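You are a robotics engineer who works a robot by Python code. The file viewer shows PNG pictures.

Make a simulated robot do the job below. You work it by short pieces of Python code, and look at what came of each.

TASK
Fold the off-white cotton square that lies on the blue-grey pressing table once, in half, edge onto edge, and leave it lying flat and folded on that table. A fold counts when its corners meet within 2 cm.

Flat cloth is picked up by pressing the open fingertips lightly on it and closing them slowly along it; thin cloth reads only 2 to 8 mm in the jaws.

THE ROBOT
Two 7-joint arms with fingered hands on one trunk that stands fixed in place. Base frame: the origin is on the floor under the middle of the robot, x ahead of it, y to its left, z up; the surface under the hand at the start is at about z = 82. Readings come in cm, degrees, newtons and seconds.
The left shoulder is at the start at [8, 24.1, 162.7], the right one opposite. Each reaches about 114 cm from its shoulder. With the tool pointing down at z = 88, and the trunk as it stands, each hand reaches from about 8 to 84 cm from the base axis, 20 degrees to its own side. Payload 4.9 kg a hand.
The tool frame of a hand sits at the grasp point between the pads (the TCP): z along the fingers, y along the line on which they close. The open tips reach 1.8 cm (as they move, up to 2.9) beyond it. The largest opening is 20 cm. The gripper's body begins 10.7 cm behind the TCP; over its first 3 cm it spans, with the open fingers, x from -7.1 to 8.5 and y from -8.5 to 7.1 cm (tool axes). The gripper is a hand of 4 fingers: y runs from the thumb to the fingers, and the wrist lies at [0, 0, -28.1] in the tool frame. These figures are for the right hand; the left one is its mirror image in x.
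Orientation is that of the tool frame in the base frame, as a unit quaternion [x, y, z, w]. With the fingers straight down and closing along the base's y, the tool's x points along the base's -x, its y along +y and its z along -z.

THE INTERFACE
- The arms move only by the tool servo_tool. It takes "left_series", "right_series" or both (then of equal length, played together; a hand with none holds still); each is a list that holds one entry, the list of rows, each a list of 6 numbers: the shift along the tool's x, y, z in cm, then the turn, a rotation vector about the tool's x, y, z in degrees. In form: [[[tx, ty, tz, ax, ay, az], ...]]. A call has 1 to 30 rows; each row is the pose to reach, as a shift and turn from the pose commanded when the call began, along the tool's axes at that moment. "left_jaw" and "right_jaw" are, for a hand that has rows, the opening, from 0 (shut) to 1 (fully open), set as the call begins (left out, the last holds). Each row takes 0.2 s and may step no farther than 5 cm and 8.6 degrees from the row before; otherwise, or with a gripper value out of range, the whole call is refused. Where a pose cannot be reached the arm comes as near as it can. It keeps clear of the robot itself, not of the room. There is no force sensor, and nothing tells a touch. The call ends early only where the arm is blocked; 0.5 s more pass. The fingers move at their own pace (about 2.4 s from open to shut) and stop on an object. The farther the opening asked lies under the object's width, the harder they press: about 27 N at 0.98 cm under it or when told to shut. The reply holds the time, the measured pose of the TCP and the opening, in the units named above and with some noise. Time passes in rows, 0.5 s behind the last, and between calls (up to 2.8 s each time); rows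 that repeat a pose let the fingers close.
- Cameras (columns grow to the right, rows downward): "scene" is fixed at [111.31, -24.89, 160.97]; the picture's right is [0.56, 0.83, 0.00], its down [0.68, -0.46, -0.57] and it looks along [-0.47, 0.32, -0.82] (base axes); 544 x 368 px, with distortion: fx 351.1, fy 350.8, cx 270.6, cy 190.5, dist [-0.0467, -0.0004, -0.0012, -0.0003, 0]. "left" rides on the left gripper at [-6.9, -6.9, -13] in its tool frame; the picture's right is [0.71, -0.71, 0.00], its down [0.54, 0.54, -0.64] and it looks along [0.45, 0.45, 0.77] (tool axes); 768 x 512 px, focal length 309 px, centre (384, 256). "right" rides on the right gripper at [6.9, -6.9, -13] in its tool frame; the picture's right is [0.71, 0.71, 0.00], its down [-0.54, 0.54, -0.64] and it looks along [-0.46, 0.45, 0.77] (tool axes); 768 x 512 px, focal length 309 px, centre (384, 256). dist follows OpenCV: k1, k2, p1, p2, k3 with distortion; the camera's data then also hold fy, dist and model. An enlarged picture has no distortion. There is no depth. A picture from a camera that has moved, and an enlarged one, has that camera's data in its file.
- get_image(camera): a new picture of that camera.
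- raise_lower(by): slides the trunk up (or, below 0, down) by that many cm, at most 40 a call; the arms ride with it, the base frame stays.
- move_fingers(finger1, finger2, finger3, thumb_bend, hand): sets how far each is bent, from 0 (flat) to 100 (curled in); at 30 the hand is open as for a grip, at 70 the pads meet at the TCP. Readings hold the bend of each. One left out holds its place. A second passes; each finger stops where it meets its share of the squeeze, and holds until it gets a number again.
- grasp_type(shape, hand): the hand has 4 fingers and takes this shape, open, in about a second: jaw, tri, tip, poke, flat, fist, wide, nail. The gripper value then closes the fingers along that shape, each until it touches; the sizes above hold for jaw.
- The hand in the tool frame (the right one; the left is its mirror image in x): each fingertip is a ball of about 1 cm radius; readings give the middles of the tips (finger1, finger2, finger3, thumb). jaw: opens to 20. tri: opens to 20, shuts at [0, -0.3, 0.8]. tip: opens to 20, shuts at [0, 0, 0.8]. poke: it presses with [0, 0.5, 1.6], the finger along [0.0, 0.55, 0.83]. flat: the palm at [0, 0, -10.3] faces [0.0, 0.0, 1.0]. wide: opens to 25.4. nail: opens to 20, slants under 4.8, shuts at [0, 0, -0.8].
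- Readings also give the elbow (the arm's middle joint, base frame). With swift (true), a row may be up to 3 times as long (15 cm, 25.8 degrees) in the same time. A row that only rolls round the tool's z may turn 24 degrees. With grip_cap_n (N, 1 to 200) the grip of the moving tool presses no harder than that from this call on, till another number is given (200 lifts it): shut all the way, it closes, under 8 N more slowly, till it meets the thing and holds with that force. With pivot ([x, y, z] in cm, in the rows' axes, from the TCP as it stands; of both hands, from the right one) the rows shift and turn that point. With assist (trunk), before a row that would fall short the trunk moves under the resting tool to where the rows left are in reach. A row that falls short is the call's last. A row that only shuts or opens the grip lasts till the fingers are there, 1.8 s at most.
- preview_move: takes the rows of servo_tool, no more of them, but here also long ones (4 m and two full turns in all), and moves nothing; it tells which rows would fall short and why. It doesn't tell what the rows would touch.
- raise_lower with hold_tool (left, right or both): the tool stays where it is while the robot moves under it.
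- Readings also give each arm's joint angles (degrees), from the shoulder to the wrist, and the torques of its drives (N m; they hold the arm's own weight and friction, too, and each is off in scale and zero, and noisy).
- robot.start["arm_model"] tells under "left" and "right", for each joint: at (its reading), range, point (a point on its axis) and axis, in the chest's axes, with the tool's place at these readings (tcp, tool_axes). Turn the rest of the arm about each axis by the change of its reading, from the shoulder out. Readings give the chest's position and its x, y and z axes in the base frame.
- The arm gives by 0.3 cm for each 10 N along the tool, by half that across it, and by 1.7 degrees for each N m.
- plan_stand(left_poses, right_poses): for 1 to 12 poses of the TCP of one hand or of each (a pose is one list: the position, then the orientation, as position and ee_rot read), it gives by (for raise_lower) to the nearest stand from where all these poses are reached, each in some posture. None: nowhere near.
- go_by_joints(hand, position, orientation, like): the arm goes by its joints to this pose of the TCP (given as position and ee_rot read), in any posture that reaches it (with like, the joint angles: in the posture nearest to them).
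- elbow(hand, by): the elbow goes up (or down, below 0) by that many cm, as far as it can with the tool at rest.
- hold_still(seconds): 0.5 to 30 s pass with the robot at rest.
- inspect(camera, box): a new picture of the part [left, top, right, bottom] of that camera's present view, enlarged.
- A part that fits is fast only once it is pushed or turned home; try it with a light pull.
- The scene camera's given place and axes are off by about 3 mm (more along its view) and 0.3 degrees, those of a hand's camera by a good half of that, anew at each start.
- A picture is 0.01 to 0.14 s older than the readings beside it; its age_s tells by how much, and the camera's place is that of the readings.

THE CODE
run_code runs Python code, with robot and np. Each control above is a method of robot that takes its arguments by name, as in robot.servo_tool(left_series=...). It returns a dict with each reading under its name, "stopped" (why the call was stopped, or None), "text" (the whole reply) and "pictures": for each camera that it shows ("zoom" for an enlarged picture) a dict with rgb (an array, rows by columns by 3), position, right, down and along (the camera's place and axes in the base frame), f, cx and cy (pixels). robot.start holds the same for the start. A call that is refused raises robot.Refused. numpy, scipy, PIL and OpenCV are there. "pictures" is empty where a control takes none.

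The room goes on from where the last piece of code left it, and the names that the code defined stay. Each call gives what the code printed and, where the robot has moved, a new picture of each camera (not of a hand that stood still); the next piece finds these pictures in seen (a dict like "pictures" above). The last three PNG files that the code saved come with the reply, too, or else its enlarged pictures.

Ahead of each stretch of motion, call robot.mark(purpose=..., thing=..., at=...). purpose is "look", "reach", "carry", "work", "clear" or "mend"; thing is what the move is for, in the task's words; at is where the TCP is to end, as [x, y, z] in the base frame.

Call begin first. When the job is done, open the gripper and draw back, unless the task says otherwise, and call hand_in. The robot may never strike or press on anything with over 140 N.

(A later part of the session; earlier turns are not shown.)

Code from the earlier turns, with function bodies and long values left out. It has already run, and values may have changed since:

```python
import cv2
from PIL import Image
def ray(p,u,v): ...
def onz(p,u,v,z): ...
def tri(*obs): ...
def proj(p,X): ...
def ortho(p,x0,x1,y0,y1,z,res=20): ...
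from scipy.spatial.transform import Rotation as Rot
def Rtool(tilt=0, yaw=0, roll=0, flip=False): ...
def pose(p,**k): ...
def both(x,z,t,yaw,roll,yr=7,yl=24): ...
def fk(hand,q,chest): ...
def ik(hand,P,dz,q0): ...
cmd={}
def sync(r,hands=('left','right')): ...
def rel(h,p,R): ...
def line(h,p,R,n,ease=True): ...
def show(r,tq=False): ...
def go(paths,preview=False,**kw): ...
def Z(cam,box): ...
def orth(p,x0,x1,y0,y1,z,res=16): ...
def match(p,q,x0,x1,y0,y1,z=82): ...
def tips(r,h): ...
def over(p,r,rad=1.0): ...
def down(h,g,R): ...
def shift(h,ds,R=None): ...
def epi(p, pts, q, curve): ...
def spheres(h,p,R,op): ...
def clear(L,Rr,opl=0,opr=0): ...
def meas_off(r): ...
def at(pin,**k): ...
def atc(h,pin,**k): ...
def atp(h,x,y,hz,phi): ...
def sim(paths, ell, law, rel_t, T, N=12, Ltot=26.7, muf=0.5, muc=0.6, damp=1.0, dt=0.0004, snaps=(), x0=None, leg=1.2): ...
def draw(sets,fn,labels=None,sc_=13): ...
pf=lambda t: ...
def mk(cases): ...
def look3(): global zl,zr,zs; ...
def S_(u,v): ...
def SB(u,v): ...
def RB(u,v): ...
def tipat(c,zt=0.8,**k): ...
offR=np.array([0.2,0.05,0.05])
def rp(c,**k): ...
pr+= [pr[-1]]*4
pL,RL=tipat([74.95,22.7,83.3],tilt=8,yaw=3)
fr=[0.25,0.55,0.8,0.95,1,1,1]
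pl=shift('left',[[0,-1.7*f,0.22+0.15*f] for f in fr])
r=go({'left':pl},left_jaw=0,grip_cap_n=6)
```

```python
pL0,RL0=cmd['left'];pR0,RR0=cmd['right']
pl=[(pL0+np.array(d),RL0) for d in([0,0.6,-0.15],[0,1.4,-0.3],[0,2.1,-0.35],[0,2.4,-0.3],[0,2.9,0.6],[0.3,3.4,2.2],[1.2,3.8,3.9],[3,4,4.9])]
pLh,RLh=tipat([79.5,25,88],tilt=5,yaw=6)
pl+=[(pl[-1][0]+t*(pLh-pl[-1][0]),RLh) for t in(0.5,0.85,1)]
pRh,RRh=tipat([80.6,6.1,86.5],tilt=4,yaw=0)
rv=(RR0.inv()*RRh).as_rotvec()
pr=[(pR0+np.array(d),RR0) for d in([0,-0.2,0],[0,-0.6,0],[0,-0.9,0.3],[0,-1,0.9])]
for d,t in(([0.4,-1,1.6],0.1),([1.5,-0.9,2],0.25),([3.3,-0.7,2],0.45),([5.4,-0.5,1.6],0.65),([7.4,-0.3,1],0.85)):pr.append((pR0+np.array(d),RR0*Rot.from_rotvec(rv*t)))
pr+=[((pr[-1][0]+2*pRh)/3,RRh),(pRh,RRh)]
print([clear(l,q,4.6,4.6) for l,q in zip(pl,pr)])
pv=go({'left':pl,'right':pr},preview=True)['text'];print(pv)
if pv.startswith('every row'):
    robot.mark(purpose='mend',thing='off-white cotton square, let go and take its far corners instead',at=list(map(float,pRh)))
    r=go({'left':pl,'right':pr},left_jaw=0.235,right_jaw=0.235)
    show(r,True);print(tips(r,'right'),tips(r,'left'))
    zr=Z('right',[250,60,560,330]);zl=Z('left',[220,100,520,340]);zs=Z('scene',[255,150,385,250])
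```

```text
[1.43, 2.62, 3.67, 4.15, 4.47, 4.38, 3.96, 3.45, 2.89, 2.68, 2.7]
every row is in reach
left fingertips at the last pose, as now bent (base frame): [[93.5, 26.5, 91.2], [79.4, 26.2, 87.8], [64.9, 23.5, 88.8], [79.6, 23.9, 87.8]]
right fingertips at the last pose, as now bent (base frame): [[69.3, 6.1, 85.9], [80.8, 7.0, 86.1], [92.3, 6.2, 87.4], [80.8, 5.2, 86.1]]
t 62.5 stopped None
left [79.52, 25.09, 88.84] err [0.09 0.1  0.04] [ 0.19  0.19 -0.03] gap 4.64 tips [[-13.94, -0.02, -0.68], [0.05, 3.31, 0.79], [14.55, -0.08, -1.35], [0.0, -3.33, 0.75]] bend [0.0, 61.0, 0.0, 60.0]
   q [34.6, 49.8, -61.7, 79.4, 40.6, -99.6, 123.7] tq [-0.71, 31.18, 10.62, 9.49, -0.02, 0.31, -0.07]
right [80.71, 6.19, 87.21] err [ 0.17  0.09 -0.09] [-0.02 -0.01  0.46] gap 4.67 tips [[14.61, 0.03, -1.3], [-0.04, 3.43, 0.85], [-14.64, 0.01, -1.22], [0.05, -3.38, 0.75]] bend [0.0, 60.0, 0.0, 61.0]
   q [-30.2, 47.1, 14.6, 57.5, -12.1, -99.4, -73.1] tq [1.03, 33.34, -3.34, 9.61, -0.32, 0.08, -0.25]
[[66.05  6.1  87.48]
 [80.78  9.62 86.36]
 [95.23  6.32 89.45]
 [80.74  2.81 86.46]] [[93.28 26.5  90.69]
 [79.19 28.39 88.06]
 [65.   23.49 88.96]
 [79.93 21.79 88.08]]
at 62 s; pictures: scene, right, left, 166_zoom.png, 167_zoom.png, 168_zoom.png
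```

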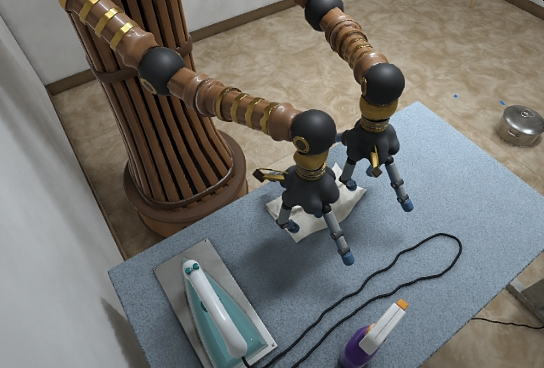

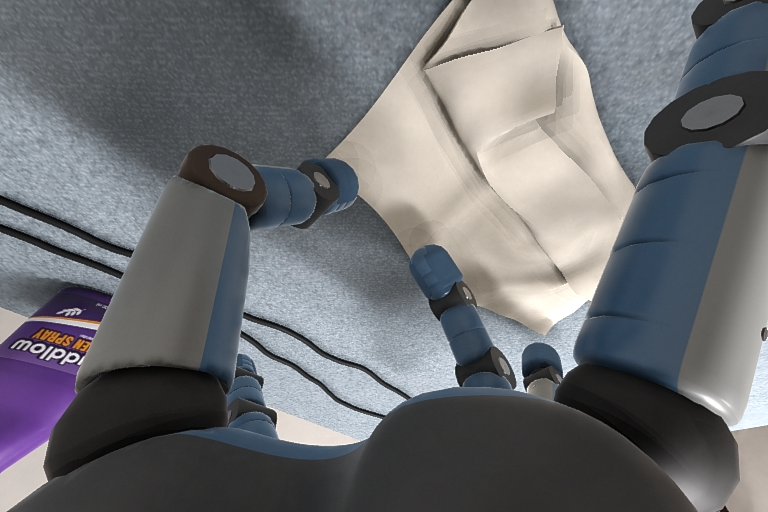

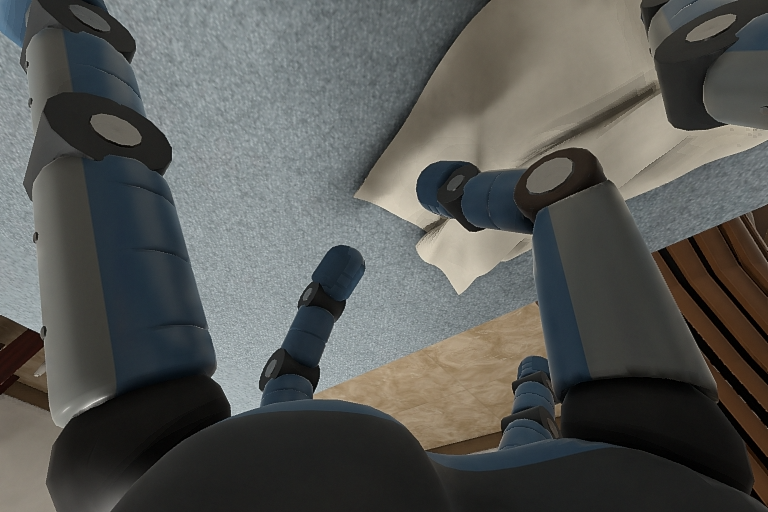

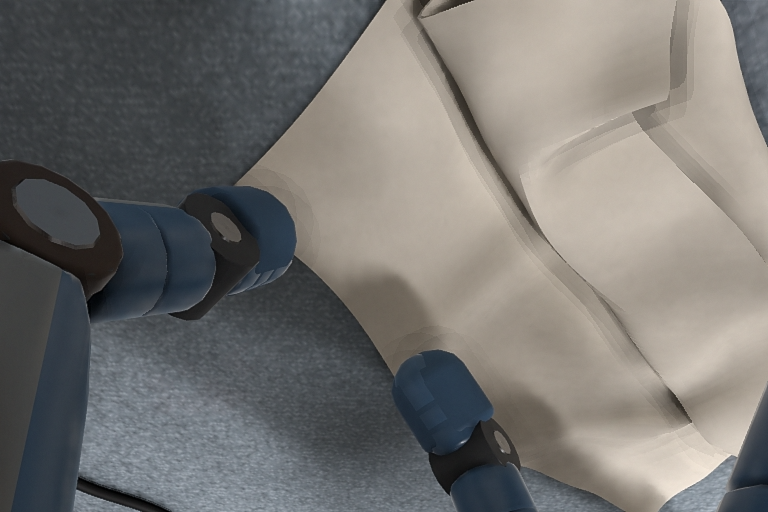

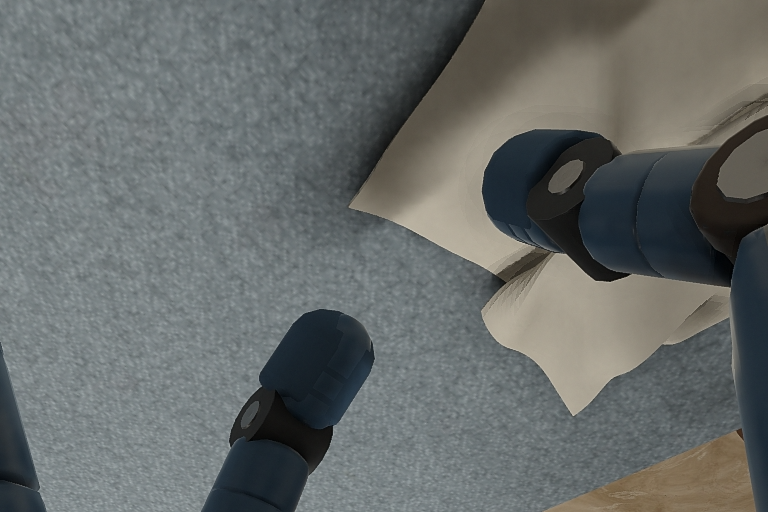

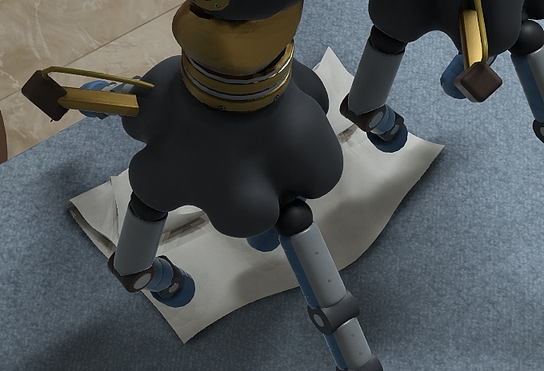

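```python
S8=dict(seen)
print('D',onz(zs,185,343,82.15),'C',tri((zs,445,145),(zl,349,207)),tri((zs,445,145),(S8['right'],545,336)))
print('far edge left');epi(zs,[(430,165),(410,192),(392,218),(378,243)],S8['left'],[(353,197),(380,155),(410,115),(425,85),(450,45),(490,0)])
print('side left');epi(zs,[(430,141),(415,135)],zl,[(349,207),(385,218),(440,245),(503,280)])
Image.fromarray(np.hstack([ortho(zs,66,87,-1,31,82.3,24),ortho(S8['right'],66,87,-1,31,82.3,24)])).save('o.png')
Image.fromarray(ortho(S8['left'],66,87,-1,31,82.3,24)).save('o2.png')
```

```text
D [82.63  2.52 82.15] C (array([81.61, 26.11, 85.3 ]), [0.12, 0.12]) (array([80.66, 27.96, 82.64]), [0.01, 0.01])
far edge left
(430, 165) [360. 185.] [80.64 27.04 80.73] 0.001
(410, 192) [382. 153.] [81.49 24.34 80.43] 0.0
(392, 218) [391. 140.] [80.92 24.15 76.2 ] 0.0
(378, 243) [390. 142.] [79.28 26.1  68.32] 0.001
side left
(430, 141) [377. 216.] [80.71 25.73 84.97] 0.001
(415, 135) [412. 231.] [79.65 25.3  84.82] 0.001
at 62 s; pictures: o.png, o2.png
```

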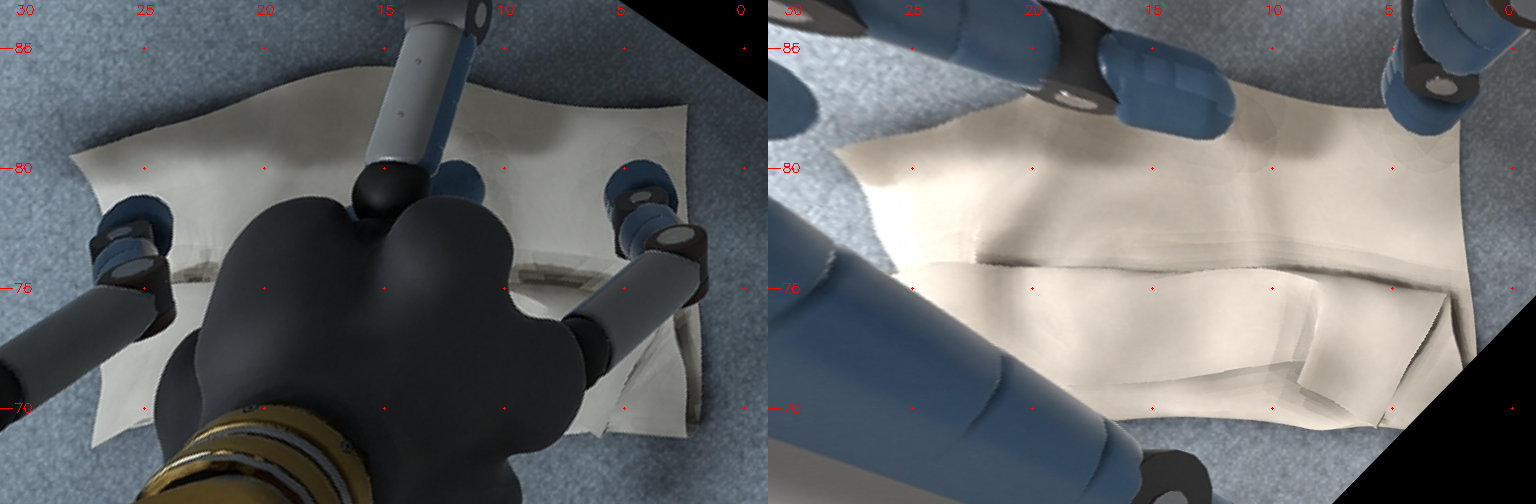

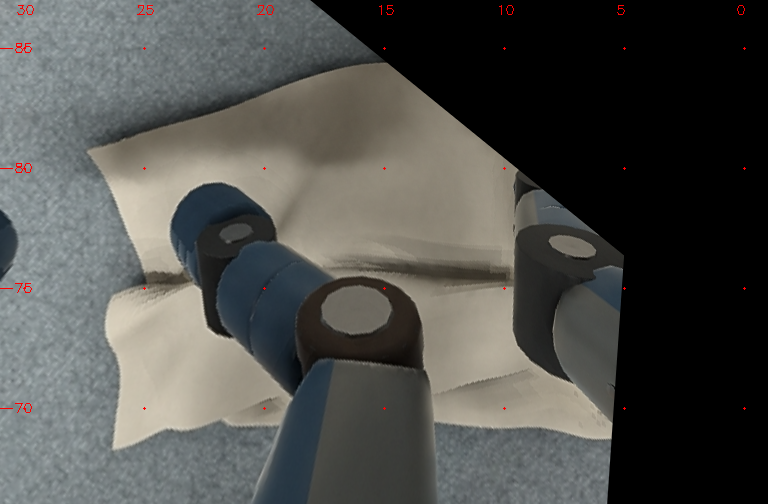

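```python
pR,RR=tipat([81.25,6.3,83.1],tilt=4,yaw=0)
pLh,RL=tipat([80.6,24.6,86],tilt=5,yaw=16)
pr=line('right',pR+[0,0,0.8],RR,3)+[(pR+[0,0,dz],RR) for dz in(0.4,0.15,0)]
pl=line('left',pLh,RL,6)
print([clear(l,q,4.7,4.7) for l,q in zip(pl,pr)])
robot.mark(purpose='mend',thing='off-white cotton square, pinch the far right corner',at=list(map(float,pR)))
r=go({'left':pl,'right':pr})
show(r,True);print(tips(r,'right'))
if r['right_joint torques'][3]<8.3:
    fr=[0.2,0.45,0.7,0.9,1,1,1]
    pr=shift('right',[[0,1.3*f,0.1*f*f] for f in fr]);print(clear(cmd['left'],pr[-1],4.7,1))
    r=go({'right':pr},right_jaw=0,grip_cap_n=6)
    show(r,True);print(tips(r,'right'))
zr=Z('right',[300,130,480,300]);zs=Z('scene',[255,150,385,250])
```

```text
[2.73, 2.73, 2.71, 2.7, 2.7, 2.72]
t 64.0 stopped None
left [80.49, 24.6, 86.8] err [-0.04  0.02  0.  ] [-0.03  0.25 -0.35] gap 4.64 tips [[-14.0, -0.06, -0.81], [0.05, 3.31, 0.79], [14.55, -0.08, -1.35], [0.0, -3.33, 0.75]] bend [0.0, 61.0, 0.0, 60.0]
   q [32.1, 49.4, -60.4, 75.0, 38.8, -97.4, 131.9] tq [-1.28, 32.49, 10.44, 9.93, 0.05, 0.26, -0.17]
right [81.41, 6.45, 84.05] err [0.22 0.15 0.15] [-0.25 -0.01  0.45] gap 4.71 tips [[14.61, 0.03, -1.3], [-0.04, 3.43, 0.85], [-14.64, 0.01, -1.22], [0.05, -3.38, 0.75]] bend [0.0, 60.0, 0.0, 60.0]
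   q [-29.4, 47.8, 14.2, 51.2, -12.0, -93.9, -72.3] tq [0.06, 32.95, -3.62, 8.41, -0.13, 0.15, -0.18]
[[66.75  6.37 84.32]
 [81.48  9.88 83.19]
 [95.93  6.58 86.29]
 [81.44  3.07 83.31]]
at 64 s; pictures: scene, right, left, 171_zoom.png, 172_zoom.png
```

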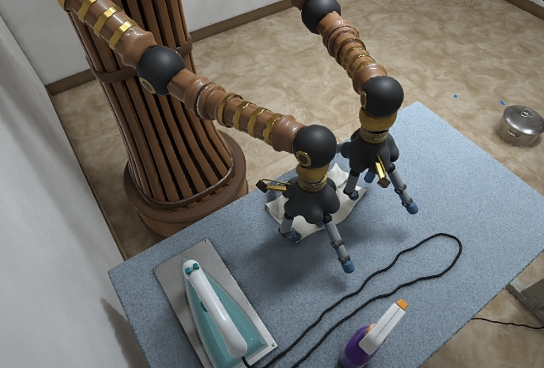

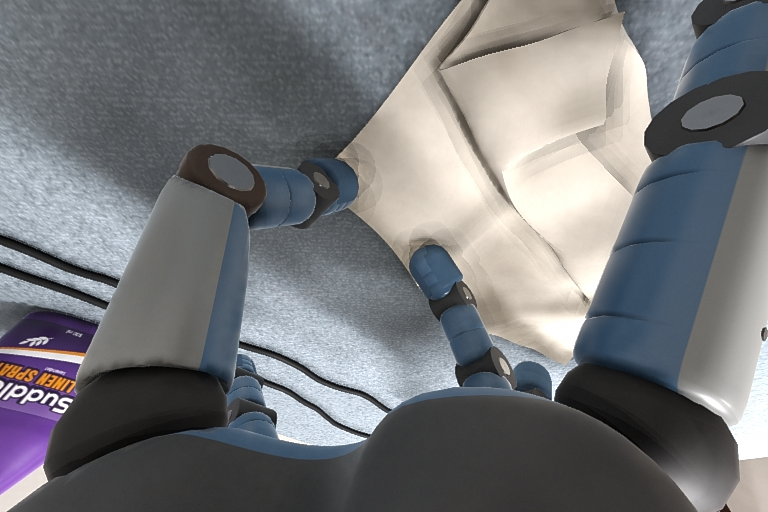

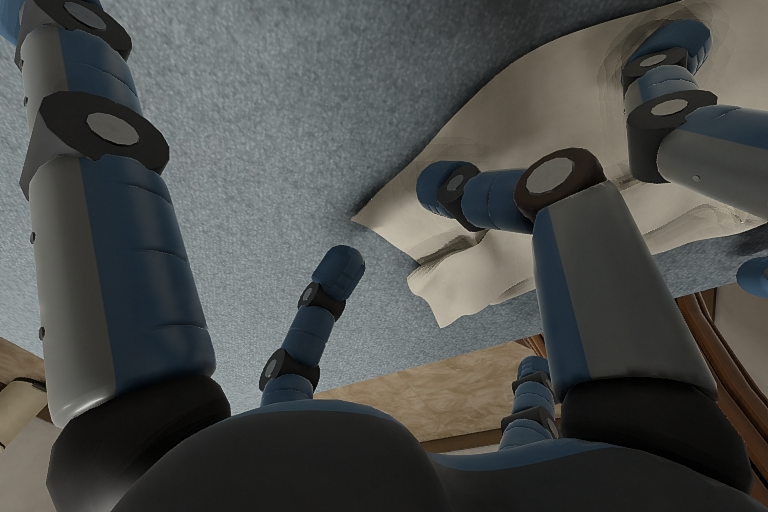

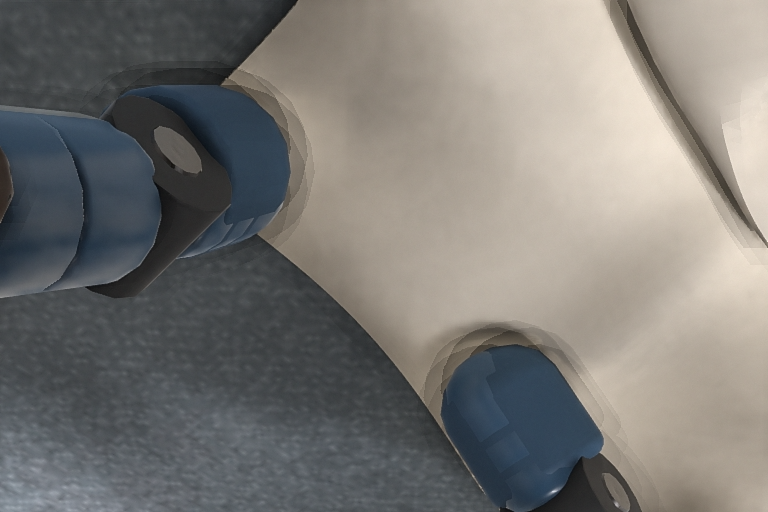

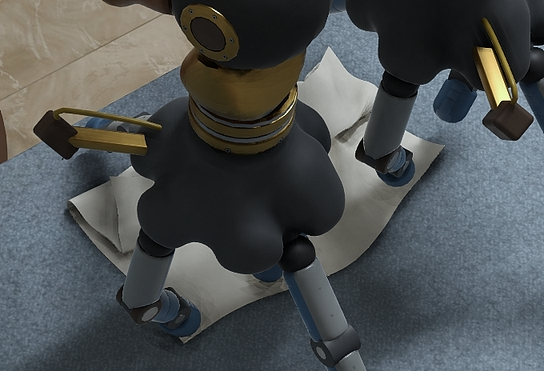

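```python
r=go({'right':[(pR+[0,-0.05,-0.13],Rtool(tilt=4,roll=0.7))]})
show(r,True)
fr=[0.2,0.45,0.7,0.9,1,1,1]
pr=shift('right',[[0,1.1*f,0.15*f*f] for f in fr]);print(clear(cmd['left'],pr[-1],4.7,1))
r=go({'right':pr},right_jaw=0,grip_cap_n=6)
show(r,True);print(tips(r,'right'))
zr=Z('right',[300,130,480,300]);zs=Z('scene',[255,150,385,250]);zl=Z('left',[560,0,768,140])
```

```text
t 64.5 stopped None
left [80.47, 24.64, 86.84] err [-0.06  0.06  0.04] [-0.01  0.14 -0.47] gap 4.64 tips [[-14.0, -0.06, -0.81], [0.05, 3.31, 0.79], [14.55, -0.08, -1.35], [0.0, -3.33, 0.75]] bend [0.0, 61.0, 0.0, 60.0]
   q [32.2, 49.3, -60.5, 75.1, 38.8, -97.4, 131.8] tq [-1.85, 31.69, 10.52, 9.27, 0.11, 0.3, -0.17]
right [81.34, 6.28, 83.96] err [0.15 0.03 0.19] [-0.48  0.1   0.35] gap 4.69 tips [[14.61, 0.03, -1.3], [-0.04, 3.43, 0.85], [-14.64, 0.01, -1.22], [0.02, -3.28, 0.79]] bend [0.0, 60.0, 0.0, 60.0]
   q [-29.2, 47.9, 14.4, 51.0, -11.7, -93.8, -72.4] tq [-0.09, 30.88, -3.45, 7.15, 0.35, 0.53, -0.22]
2.36
t 66.4 stopped None
left [80.65, 24.72, 86.79] err [ 0.12  0.14 -0.01] [-0.01  0.14 -0.47] gap 4.64 tips [[-14.0, -0.06, -0.81], [0.05, 3.31, 0.79], [14.55, -0.08, -1.35], [0.0, -3.33, 0.75]] bend [0.0, 61.0, 0.0, 60.0]
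   q [32.2, 49.3, -60.4, 75.1, 38.8, -97.4, 131.8] tq [-1.55, 31.6, 10.57, 10.12, 0.1, 0.25, -0.11]
right [81.43, 7.52, 84.14] err [0.24 0.17 0.22] [-0.14 -0.02  0.36] gap 1.89 tips [[14.61, 0.03, -1.3], [0.01, 0.84, 0.98], [-14.64, 0.01, -1.22], [0.02, -3.28, 0.79]] bend [0.0, 70.0, 0.0, 61.0]
   q [-29.7, 48.6, 14.3, 49.8, -11.5, -93.1, -71.6] tq [2.39, 30.39, -2.36, 7.48, -1.42, -0.49, -0.27]
[[66.76  7.45 84.41]
 [81.48  8.37 83.17]
 [95.95  7.6  86.38]
 [81.49  4.25 83.32]]
at 67 s; pictures: scene, right, 176_zoom.png, 177_zoom.png, 178_zoom.png
```

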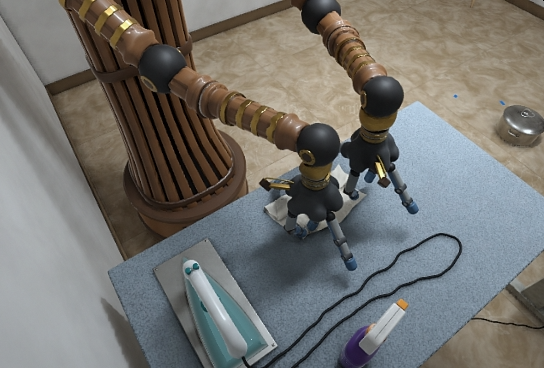

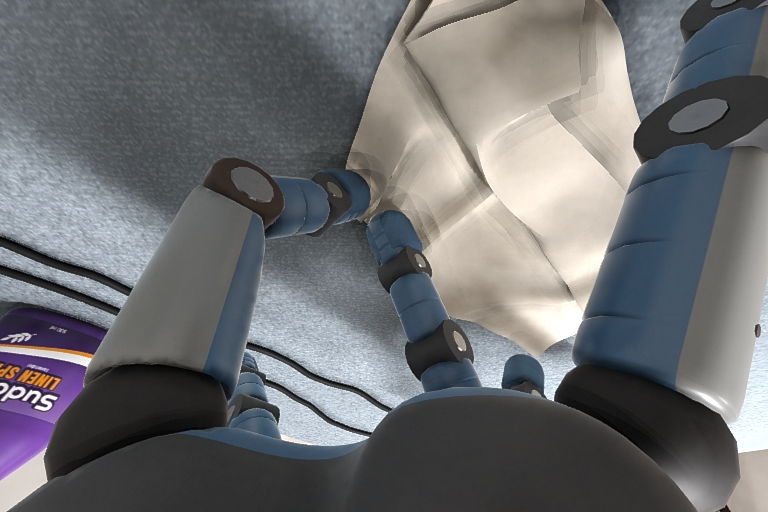

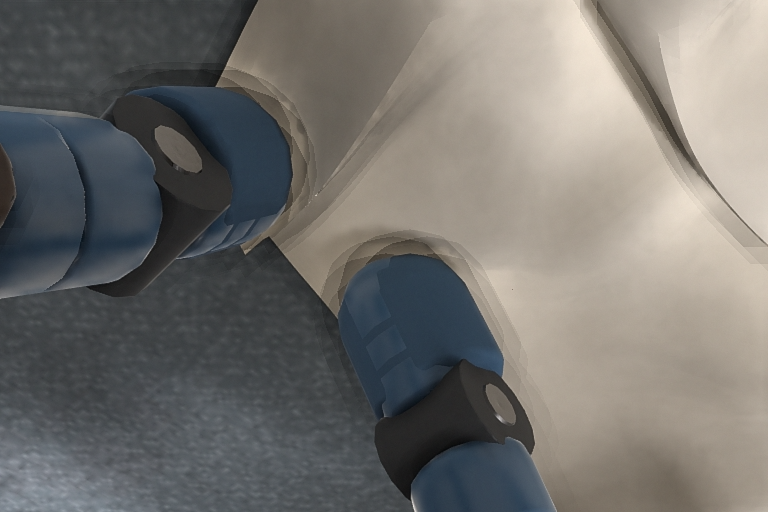

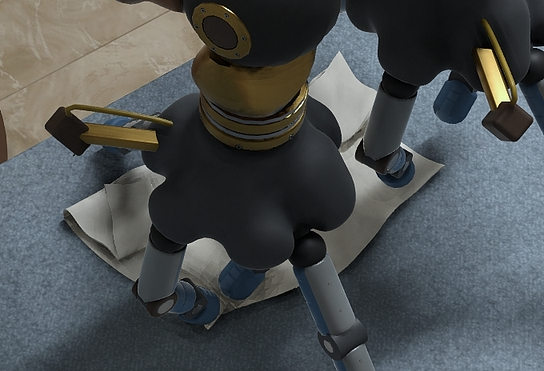

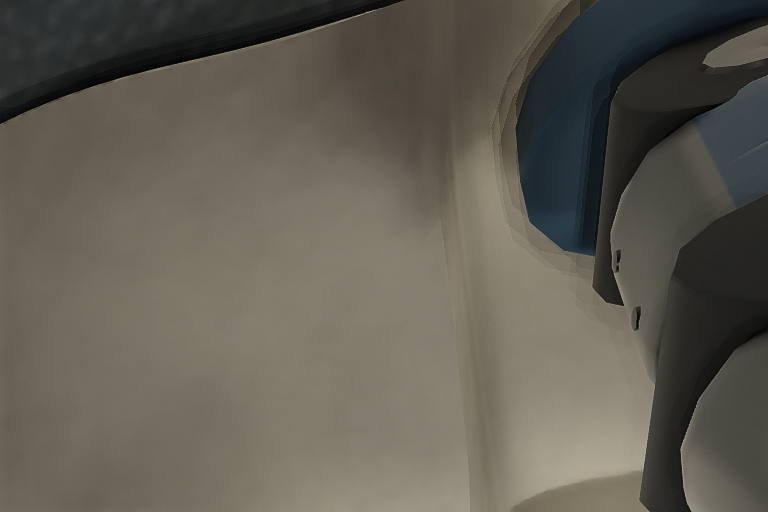

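```python
r=go({'right':shift('right',[[0,-0.1,0.1],[0,-0.2,0.13],[0,-0.2,0.13],[0,-0.2,0.13]])},right_jaw=0,grip_cap_n=12)
show(r,True);print(tips(r,'right'))
zr=Z('right',[300,130,480,300]);zs=Z('scene',[255,150,385,250])
```

```text
t 68.6 stopped None
left [80.59, 24.6, 86.67] err [ 0.06  0.02 -0.13] [-0.01  0.14 -0.47] gap 4.64 tips [[-14.0, -0.06, -0.81], [0.05, 3.31, 0.79], [14.55, -0.08, -1.35], [0.0, -3.33, 0.75]] bend [0.0, 61.0, 0.0, 60.0]
   q [32.1, 49.3, -60.4, 75.0, 38.8, -97.4, 131.9] tq [-1.15, 31.72, 10.01, 9.68, 0.03, 0.3, -0.13]
right [81.3, 7.2, 84.21] err [0.11 0.05 0.16] [-0.37  0.21  0.36] gap 0.25 tips [[12.95, -0.05, 0.01], [0.15, -0.11, 0.79], [-12.85, -0.02, 0.02], [-0.03, -1.88, 0.83]] bend [17.0, 71.0, 17.0, 66.0]
   q [-29.7, 48.3, 14.3, 50.4, -11.5, -93.6, -71.8] tq [0.85, 32.5, -2.97, 7.98, -0.51, 0.05, -0.18]
[[68.38  7.07 83.34]
 [81.2   7.09 83.41]
 [94.12  7.25 85.04]
 [81.4   5.33 83.37]]
at 69 s; pictures: scene, right, 181_zoom.png, 182_zoom.png
```

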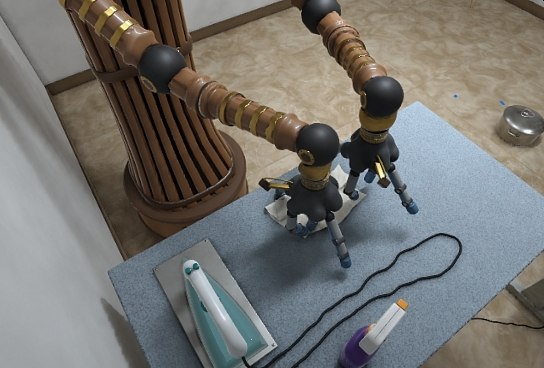

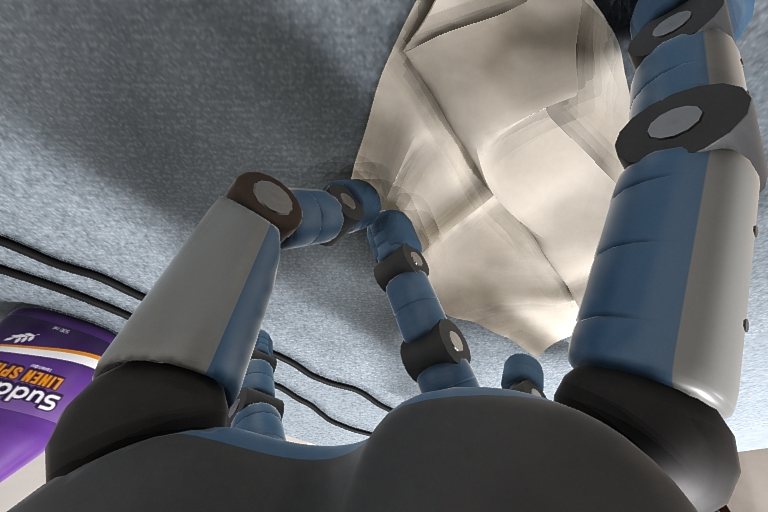

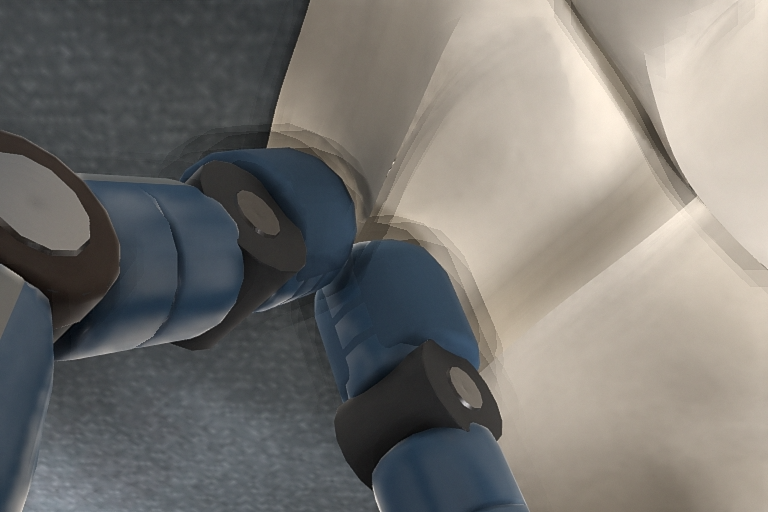

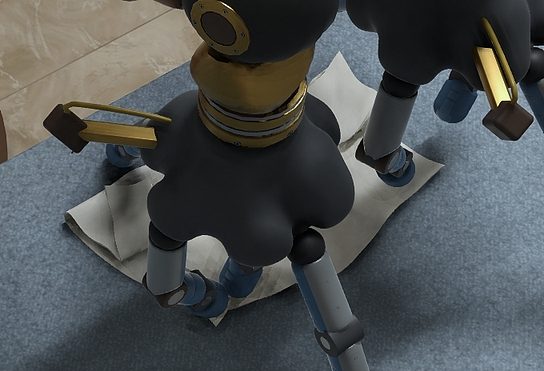

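```python
offR=np.array([0.15,0.05,0.05]);PR_=np.array([0,-0.9,0.9])
def rp(c,**k):
    R=Rtool(**k);return (np.array(c,float)-R.apply(PR_)-offR,R)
pr=[rp([81.3,6.25,83.9],tilt=4,roll=2),rp([81.3,6.3,84.6],tilt=3,roll=5.5),rp([81.3,6.4,85.1],tilt=3,roll=9),rp([81.3,6.45,85.4],tilt=3,roll=12)]
pr+=[pr[-1]]*3
pL,RL=tipat([80.6,23.05,83.08],tilt=4,yaw=16)
pl=line('left',pL+[0,0,1.0],RL,4)+[(pL+[0,0,dz],RL) for dz in(0.5,0.2,0)]
print([clear(l,q,4.7,0) for l,q in zip(pl,pr)])
robot.mark(purpose='mend',thing='off-white cotton square, pinch the far left corner',at=list(map(float,pL)))
r=go({'left':pl,'right':pr})
show(r,True);print(tips(r,'right'),tips(r,'left'))
zr=Z('right',[280,100,560,330]);zl=Z('left',[280,120,500,320]);zs=Z('scene',[255,150,385,250])
```

```text
[2.47, 2.12, 2.25, 2.36, 2.5, 2.56, 2.58]
t 70.5 stopped None
left [80.55, 23.13, 84.04] err [0.   0.1  0.16] [0.   0.07 0.1 ] gap 4.62 tips [[-14.0, -0.06, -0.81], [0.05, 3.31, 0.79], [14.55, -0.08, -1.35], [0.0, -3.33, 0.75]] bend [0.0, 61.0, 0.0, 60.0]
   q [29.9, 48.4, -60.1, 71.8, 38.1, -95.3, 132.2] tq [-0.88, 30.78, 8.99, 9.13, -0.02, 0.26, -0.12]
right [81.15, 7.2, 86.34] err [ 0.05  0.11 -0.08] [-0.18  0.08  0.32] gap 0.27 tips [[11.62, -0.04, 0.69], [0.15, -0.11, 0.79], [-11.56, -0.04, 0.62], [-0.05, -1.81, 0.79]] bend [26.0, 71.0, 27.0, 67.0]
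   q [-29.9, 46.1, 21.4, 58.4, -4.4, -96.3, -76.9] tq [1.08, 33.94, -4.39, 9.11, 0.04, 0.2, -0.18]
[[69.58  7.36 85.08]
 [81.04  7.25 85.54]
 [92.73  7.23 86.3 ]
 [81.25  5.59 85.2 ]] [[93.93 26.93 85.81]
 [79.64 26.31 83.25]
 [66.54 19.   84.39]
 [81.52 19.95 83.29]]
at 70 s; pictures: scene, right, left, 185_zoom.png, 186_zoom.png, 187_zoom.png
```

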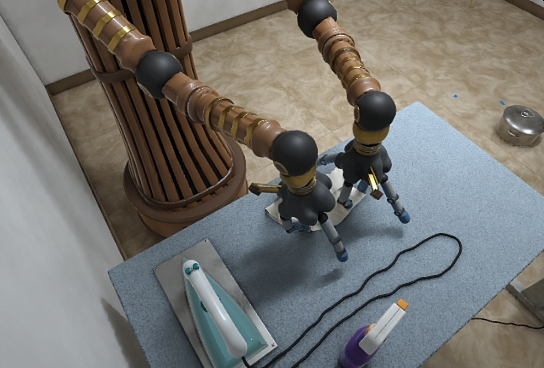

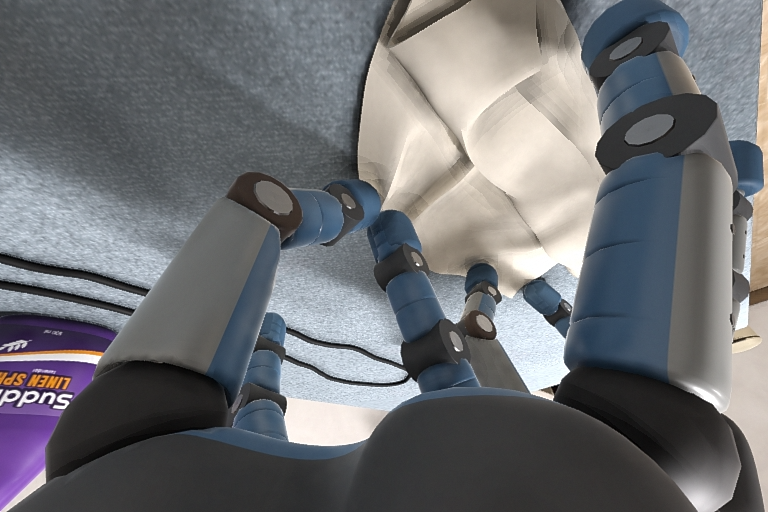

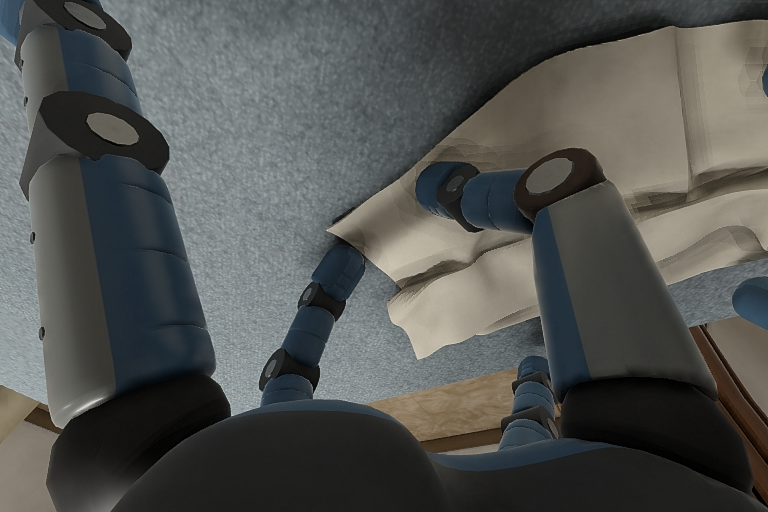

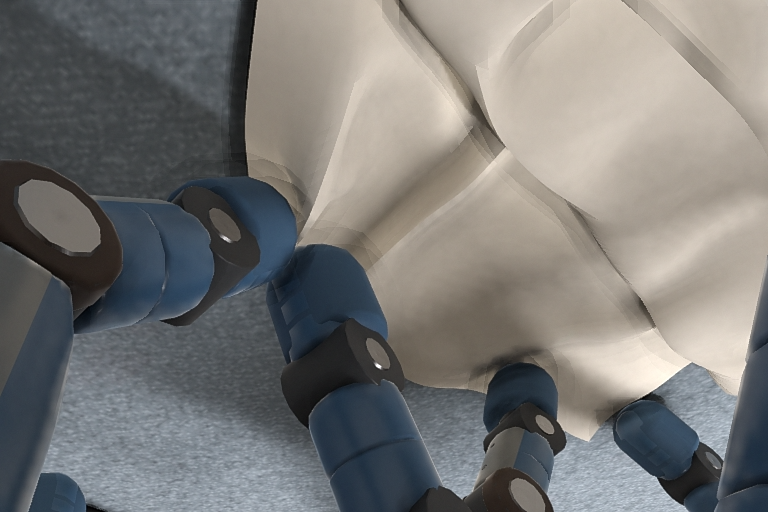

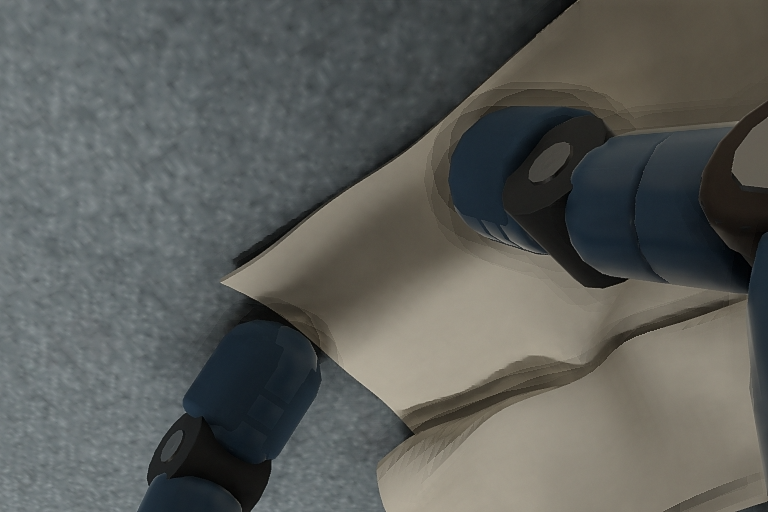

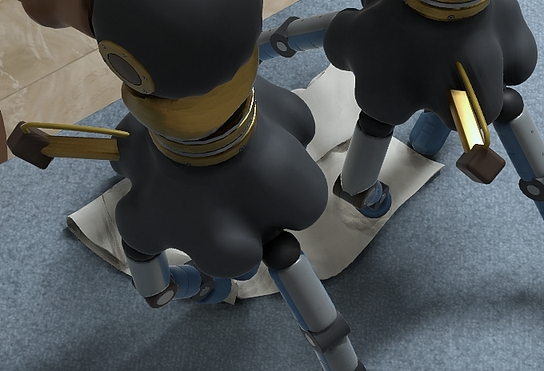

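```python
dirn=np.array([0.276,-0.961,0])
fr=[0.15,0.4,0.7,0.9,1,1,1]
pl=shift('left',[dirn*0.9*f+[0,0,-0.12+0.2*f*f*f] for f in fr]);print(clear(pl[-1],cmd['right'],0,0))
r=go({'left':pl},left_jaw=0,grip_cap_n=7.5)
show(r,True);print(tips(r,'left'))
zr=Z('right',[430,220,590,340]);zl=Z('left',[280,120,500,320]);zs=Z('scene',[315,160,385,220])
```

```text
2.23
t 72.3 stopped None
left [80.82, 22.23, 83.97] err [0.03 0.06 0.01] [0.   0.07 0.1 ] gap 1.31 tips [[-14.0, -0.06, -0.81], [0.02, 0.69, 0.89], [14.55, -0.08, -1.35], [-0.01, -2.6, 0.81]] bend [0.0, 70.0, 0.0, 63.0]
   q [29.3, 49.2, -61.0, 71.4, 39.0, -94.8, 133.3] tq [-1.44, 31.31, 9.6, 9.26, 0.13, 0.26, -0.11]
right [81.17, 7.17, 86.34] err [ 0.07  0.08 -0.08] [-0.18  0.08  0.32] gap 0.27 tips [[11.62, -0.04, 0.69], [0.15, -0.11, 0.79], [-11.56, -0.04, 0.62], [-0.05, -1.81, 0.79]] bend [26.0, 71.0, 27.0, 67.0]
   q [-29.9, 46.1, 21.4, 58.5, -4.4, -96.4, -76.9] tq [0.84, 33.39, -4.22, 9.29, 0.14, 0.1, -0.22]
[[94.2  26.03 85.74]
 [80.67 22.9  83.08]
 [66.81 18.1  84.32]
 [81.6  19.75 83.16]]
at 73 s; pictures: scene, left, 190_zoom.png, 191_zoom.png, 192_zoom.png
```

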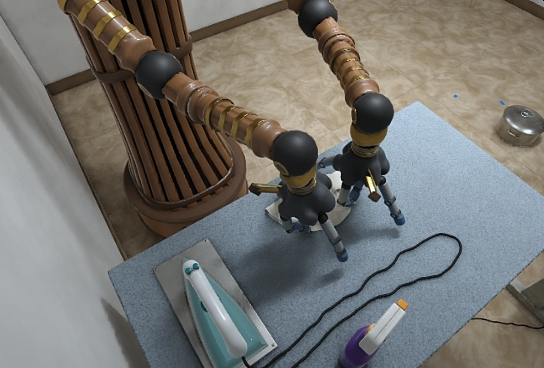

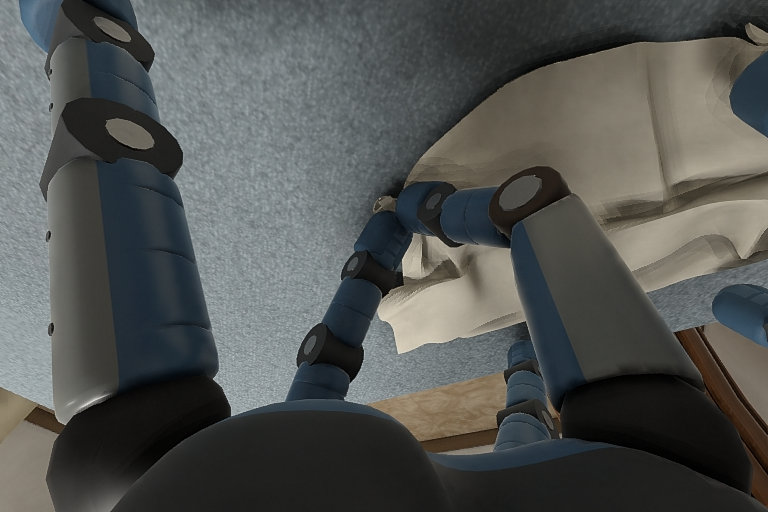

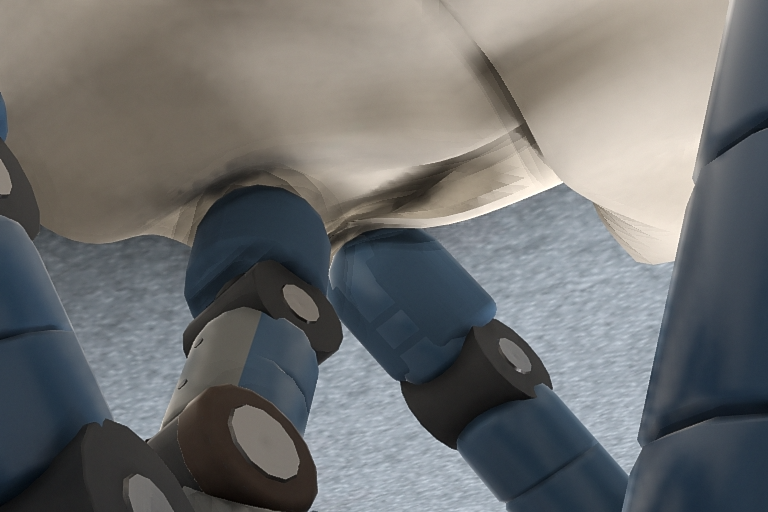

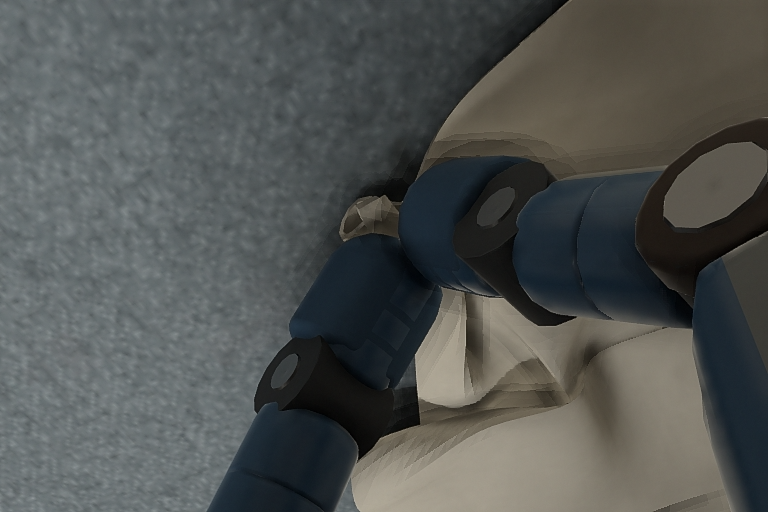

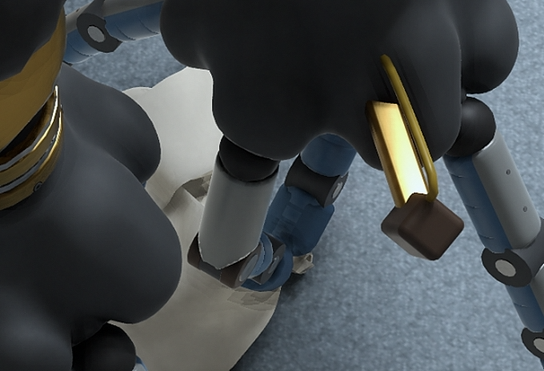

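```python
pL0,RL0=cmd['left']
PL_=np.array([0,-0.7,0.9]);cL=pL0+RL0.apply(PL_);print(cL)
def lp(c,**k):
    R=Rtool(**k);return (np.array(c,float)-R.apply(PL_),R)
pl=[(pL0+[0,0,0.08],RL0)]*3+[lp(cL+[0,0,0.7],tilt=4,yaw=16,roll=-1),lp(cL+[0,0.1,1.5],tilt=4,yaw=14,roll=-3),lp(cL+[0,0.2,2.4],tilt=4,yaw=12,roll=-5),lp(cL+[0,0.3,3.2],tilt=4,yaw=10,roll=-7)]
pr=[cmd['right']]*4+[rp([81.3,6.45,85.5],tilt=3,roll=11.5),rp([81.3,6.45,85.9],tilt=3,roll=10.5),rp([81.3,6.45,86.3],tilt=4,roll=9)]
print([clear(l,q,0,0) for l,q in zip(pl,pr)])
robot.mark(purpose='work',thing='off-white cotton square, lift it by the far edge',at=list(map(float,pl[-1][0])))
r=go({'left':pl,'right':pr},left_jaw=0,grip_cap_n=12)
show(r,True);print(tips(r,'left'),tips(r,'right'))
zr=Z('right',[280,100,600,340]);zl=Z('left',[280,120,500,320]);zs=Z('scene',[255,150,385,250])
```

```text
[81.05 21.51 83.06]
[2.23, 2.23, 2.23, 2.36, 2.48, 2.54, 2.53]
t 74.9 stopped None
left [80.83, 22.6, 87.08] err [-0.03  0.    0.01] [ 0.34 -0.17 -0.22] gap 0.02 tips [[-14.55, 0.01, -1.35], [-0.03, 0.21, 1.01], [14.55, -0.08, -1.35], [-0.06, -1.5, 0.91]] bend [0.0, 70.0, 0.0, 69.0]
   q [32.1, 49.2, -58.1, 74.0, 44.6, -95.3, 124.9] tq [-2.19, 32.48, 10.42, 10.38, 0.3, 0.44, -0.01]
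right [81.18, 7.22, 87.2] err [ 0.09  0.07 -0.08] [0.06 0.17 0.45] gap 0.27 tips [[11.62, -0.04, 0.69], [0.15, -0.11, 0.79], [-11.56, -0.04, 0.62], [-0.05, -1.81, 0.79]] bend [26.0, 71.0, 27.0, 67.0]
   q [-30.4, 46.3, 19.8, 59.5, -6.6, -97.5, -75.9] tq [0.7, 33.71, -4.35, 9.8, -0.1, 0.25, -0.18]
[[95.03 25.32 89.18]
 [80.9  22.71 86.06]
 [66.45 20.09 87.67]
 [81.21 21.05 86.35]] [[69.63  7.33 85.75]
 [81.08  7.24 86.39]
 [92.76  7.24 87.35]
 [81.29  5.56 86.14]]
at 75 s; pictures: scene, right, left, 195_zoom.png, 196_zoom.png, 197_zoom.png
```

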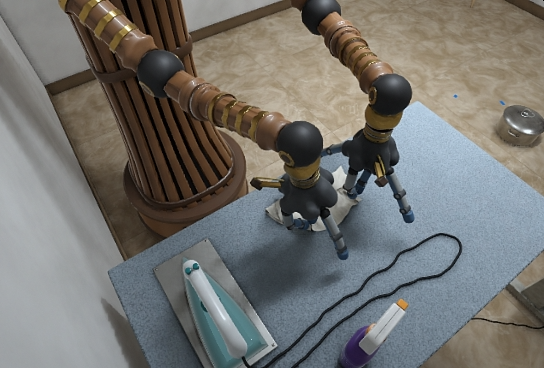

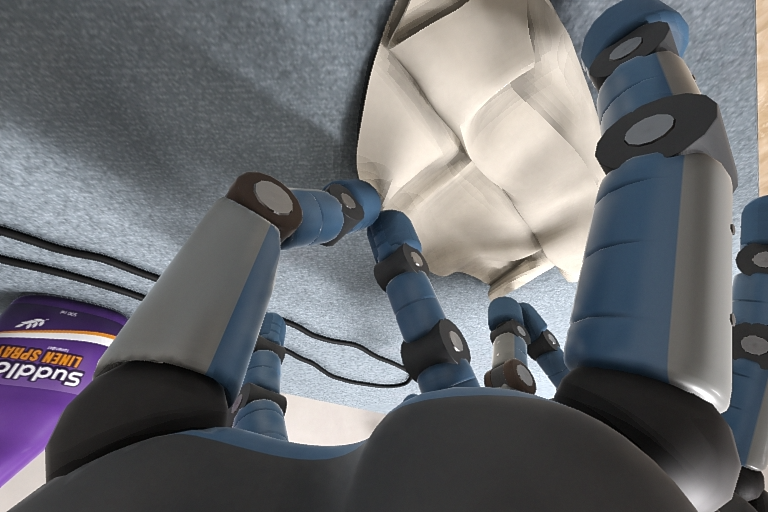

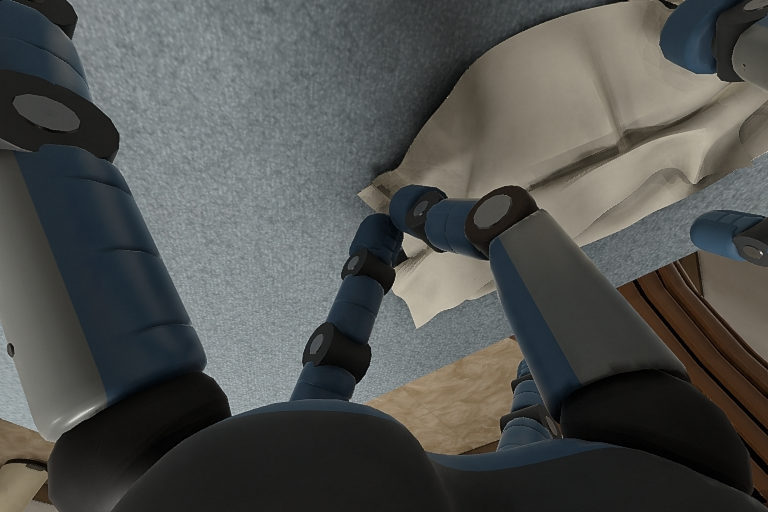

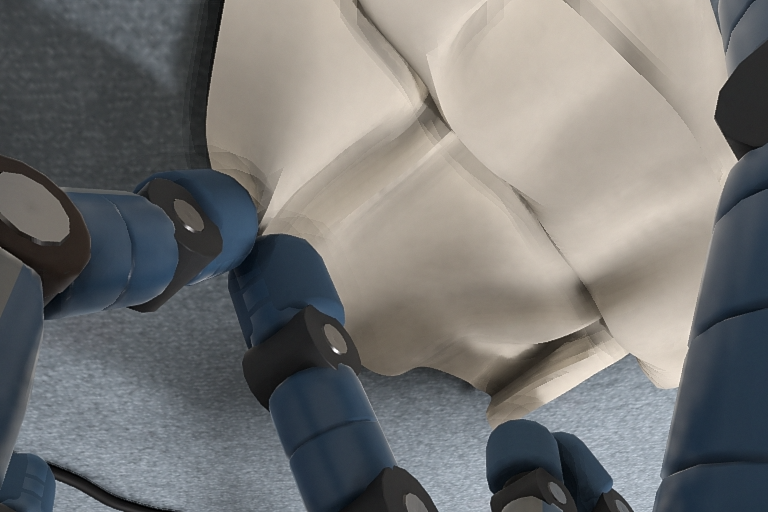

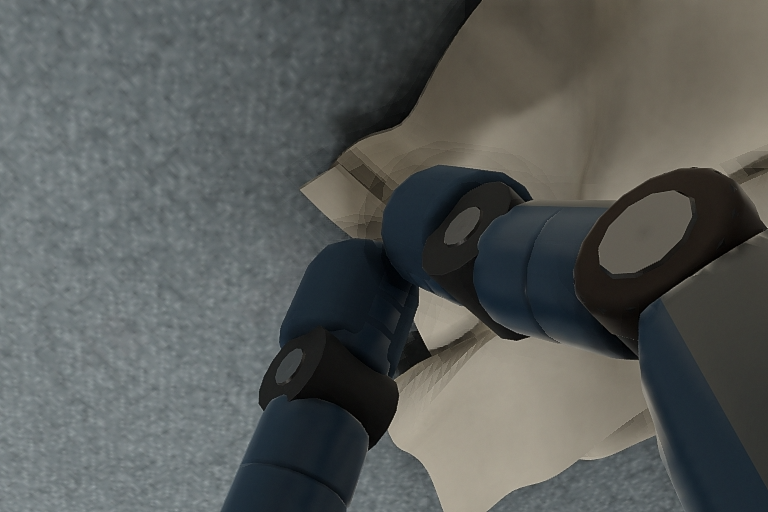

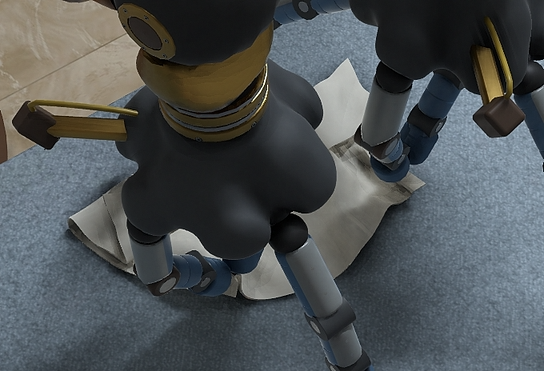

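```python
S9=dict(seen)
sb=Z('scene',[315,165,385,225]);rb=Z('right',[420,215,570,325]);lb=Z('left',[330,130,460,260]);lc_=Z('left',[560,0,768,140])
print('C',tri((zs,424,183),(zl,300,190)))
Image.fromarray(np.hstack([cv2.resize(sb['rgb'],(768,512),interpolation=cv2.INTER_CUBIC),rb['rgb']])).save('o.png')
Image.fromarray(np.hstack([lb['rgb'],lc_['rgb']])).save('o2.png')
Image.fromarray(np.hstack([ortho(zs,66,87,-1,31,82.5,24),ortho(S9['right'],66,87,-1,31,82.5,24)])).save('o3.png')
```

```text
C (array([83.32, 22.56, 85.49]), [0.03, 0.03])
at 75 s; pictures: o.png, o2.png, o3.png
```

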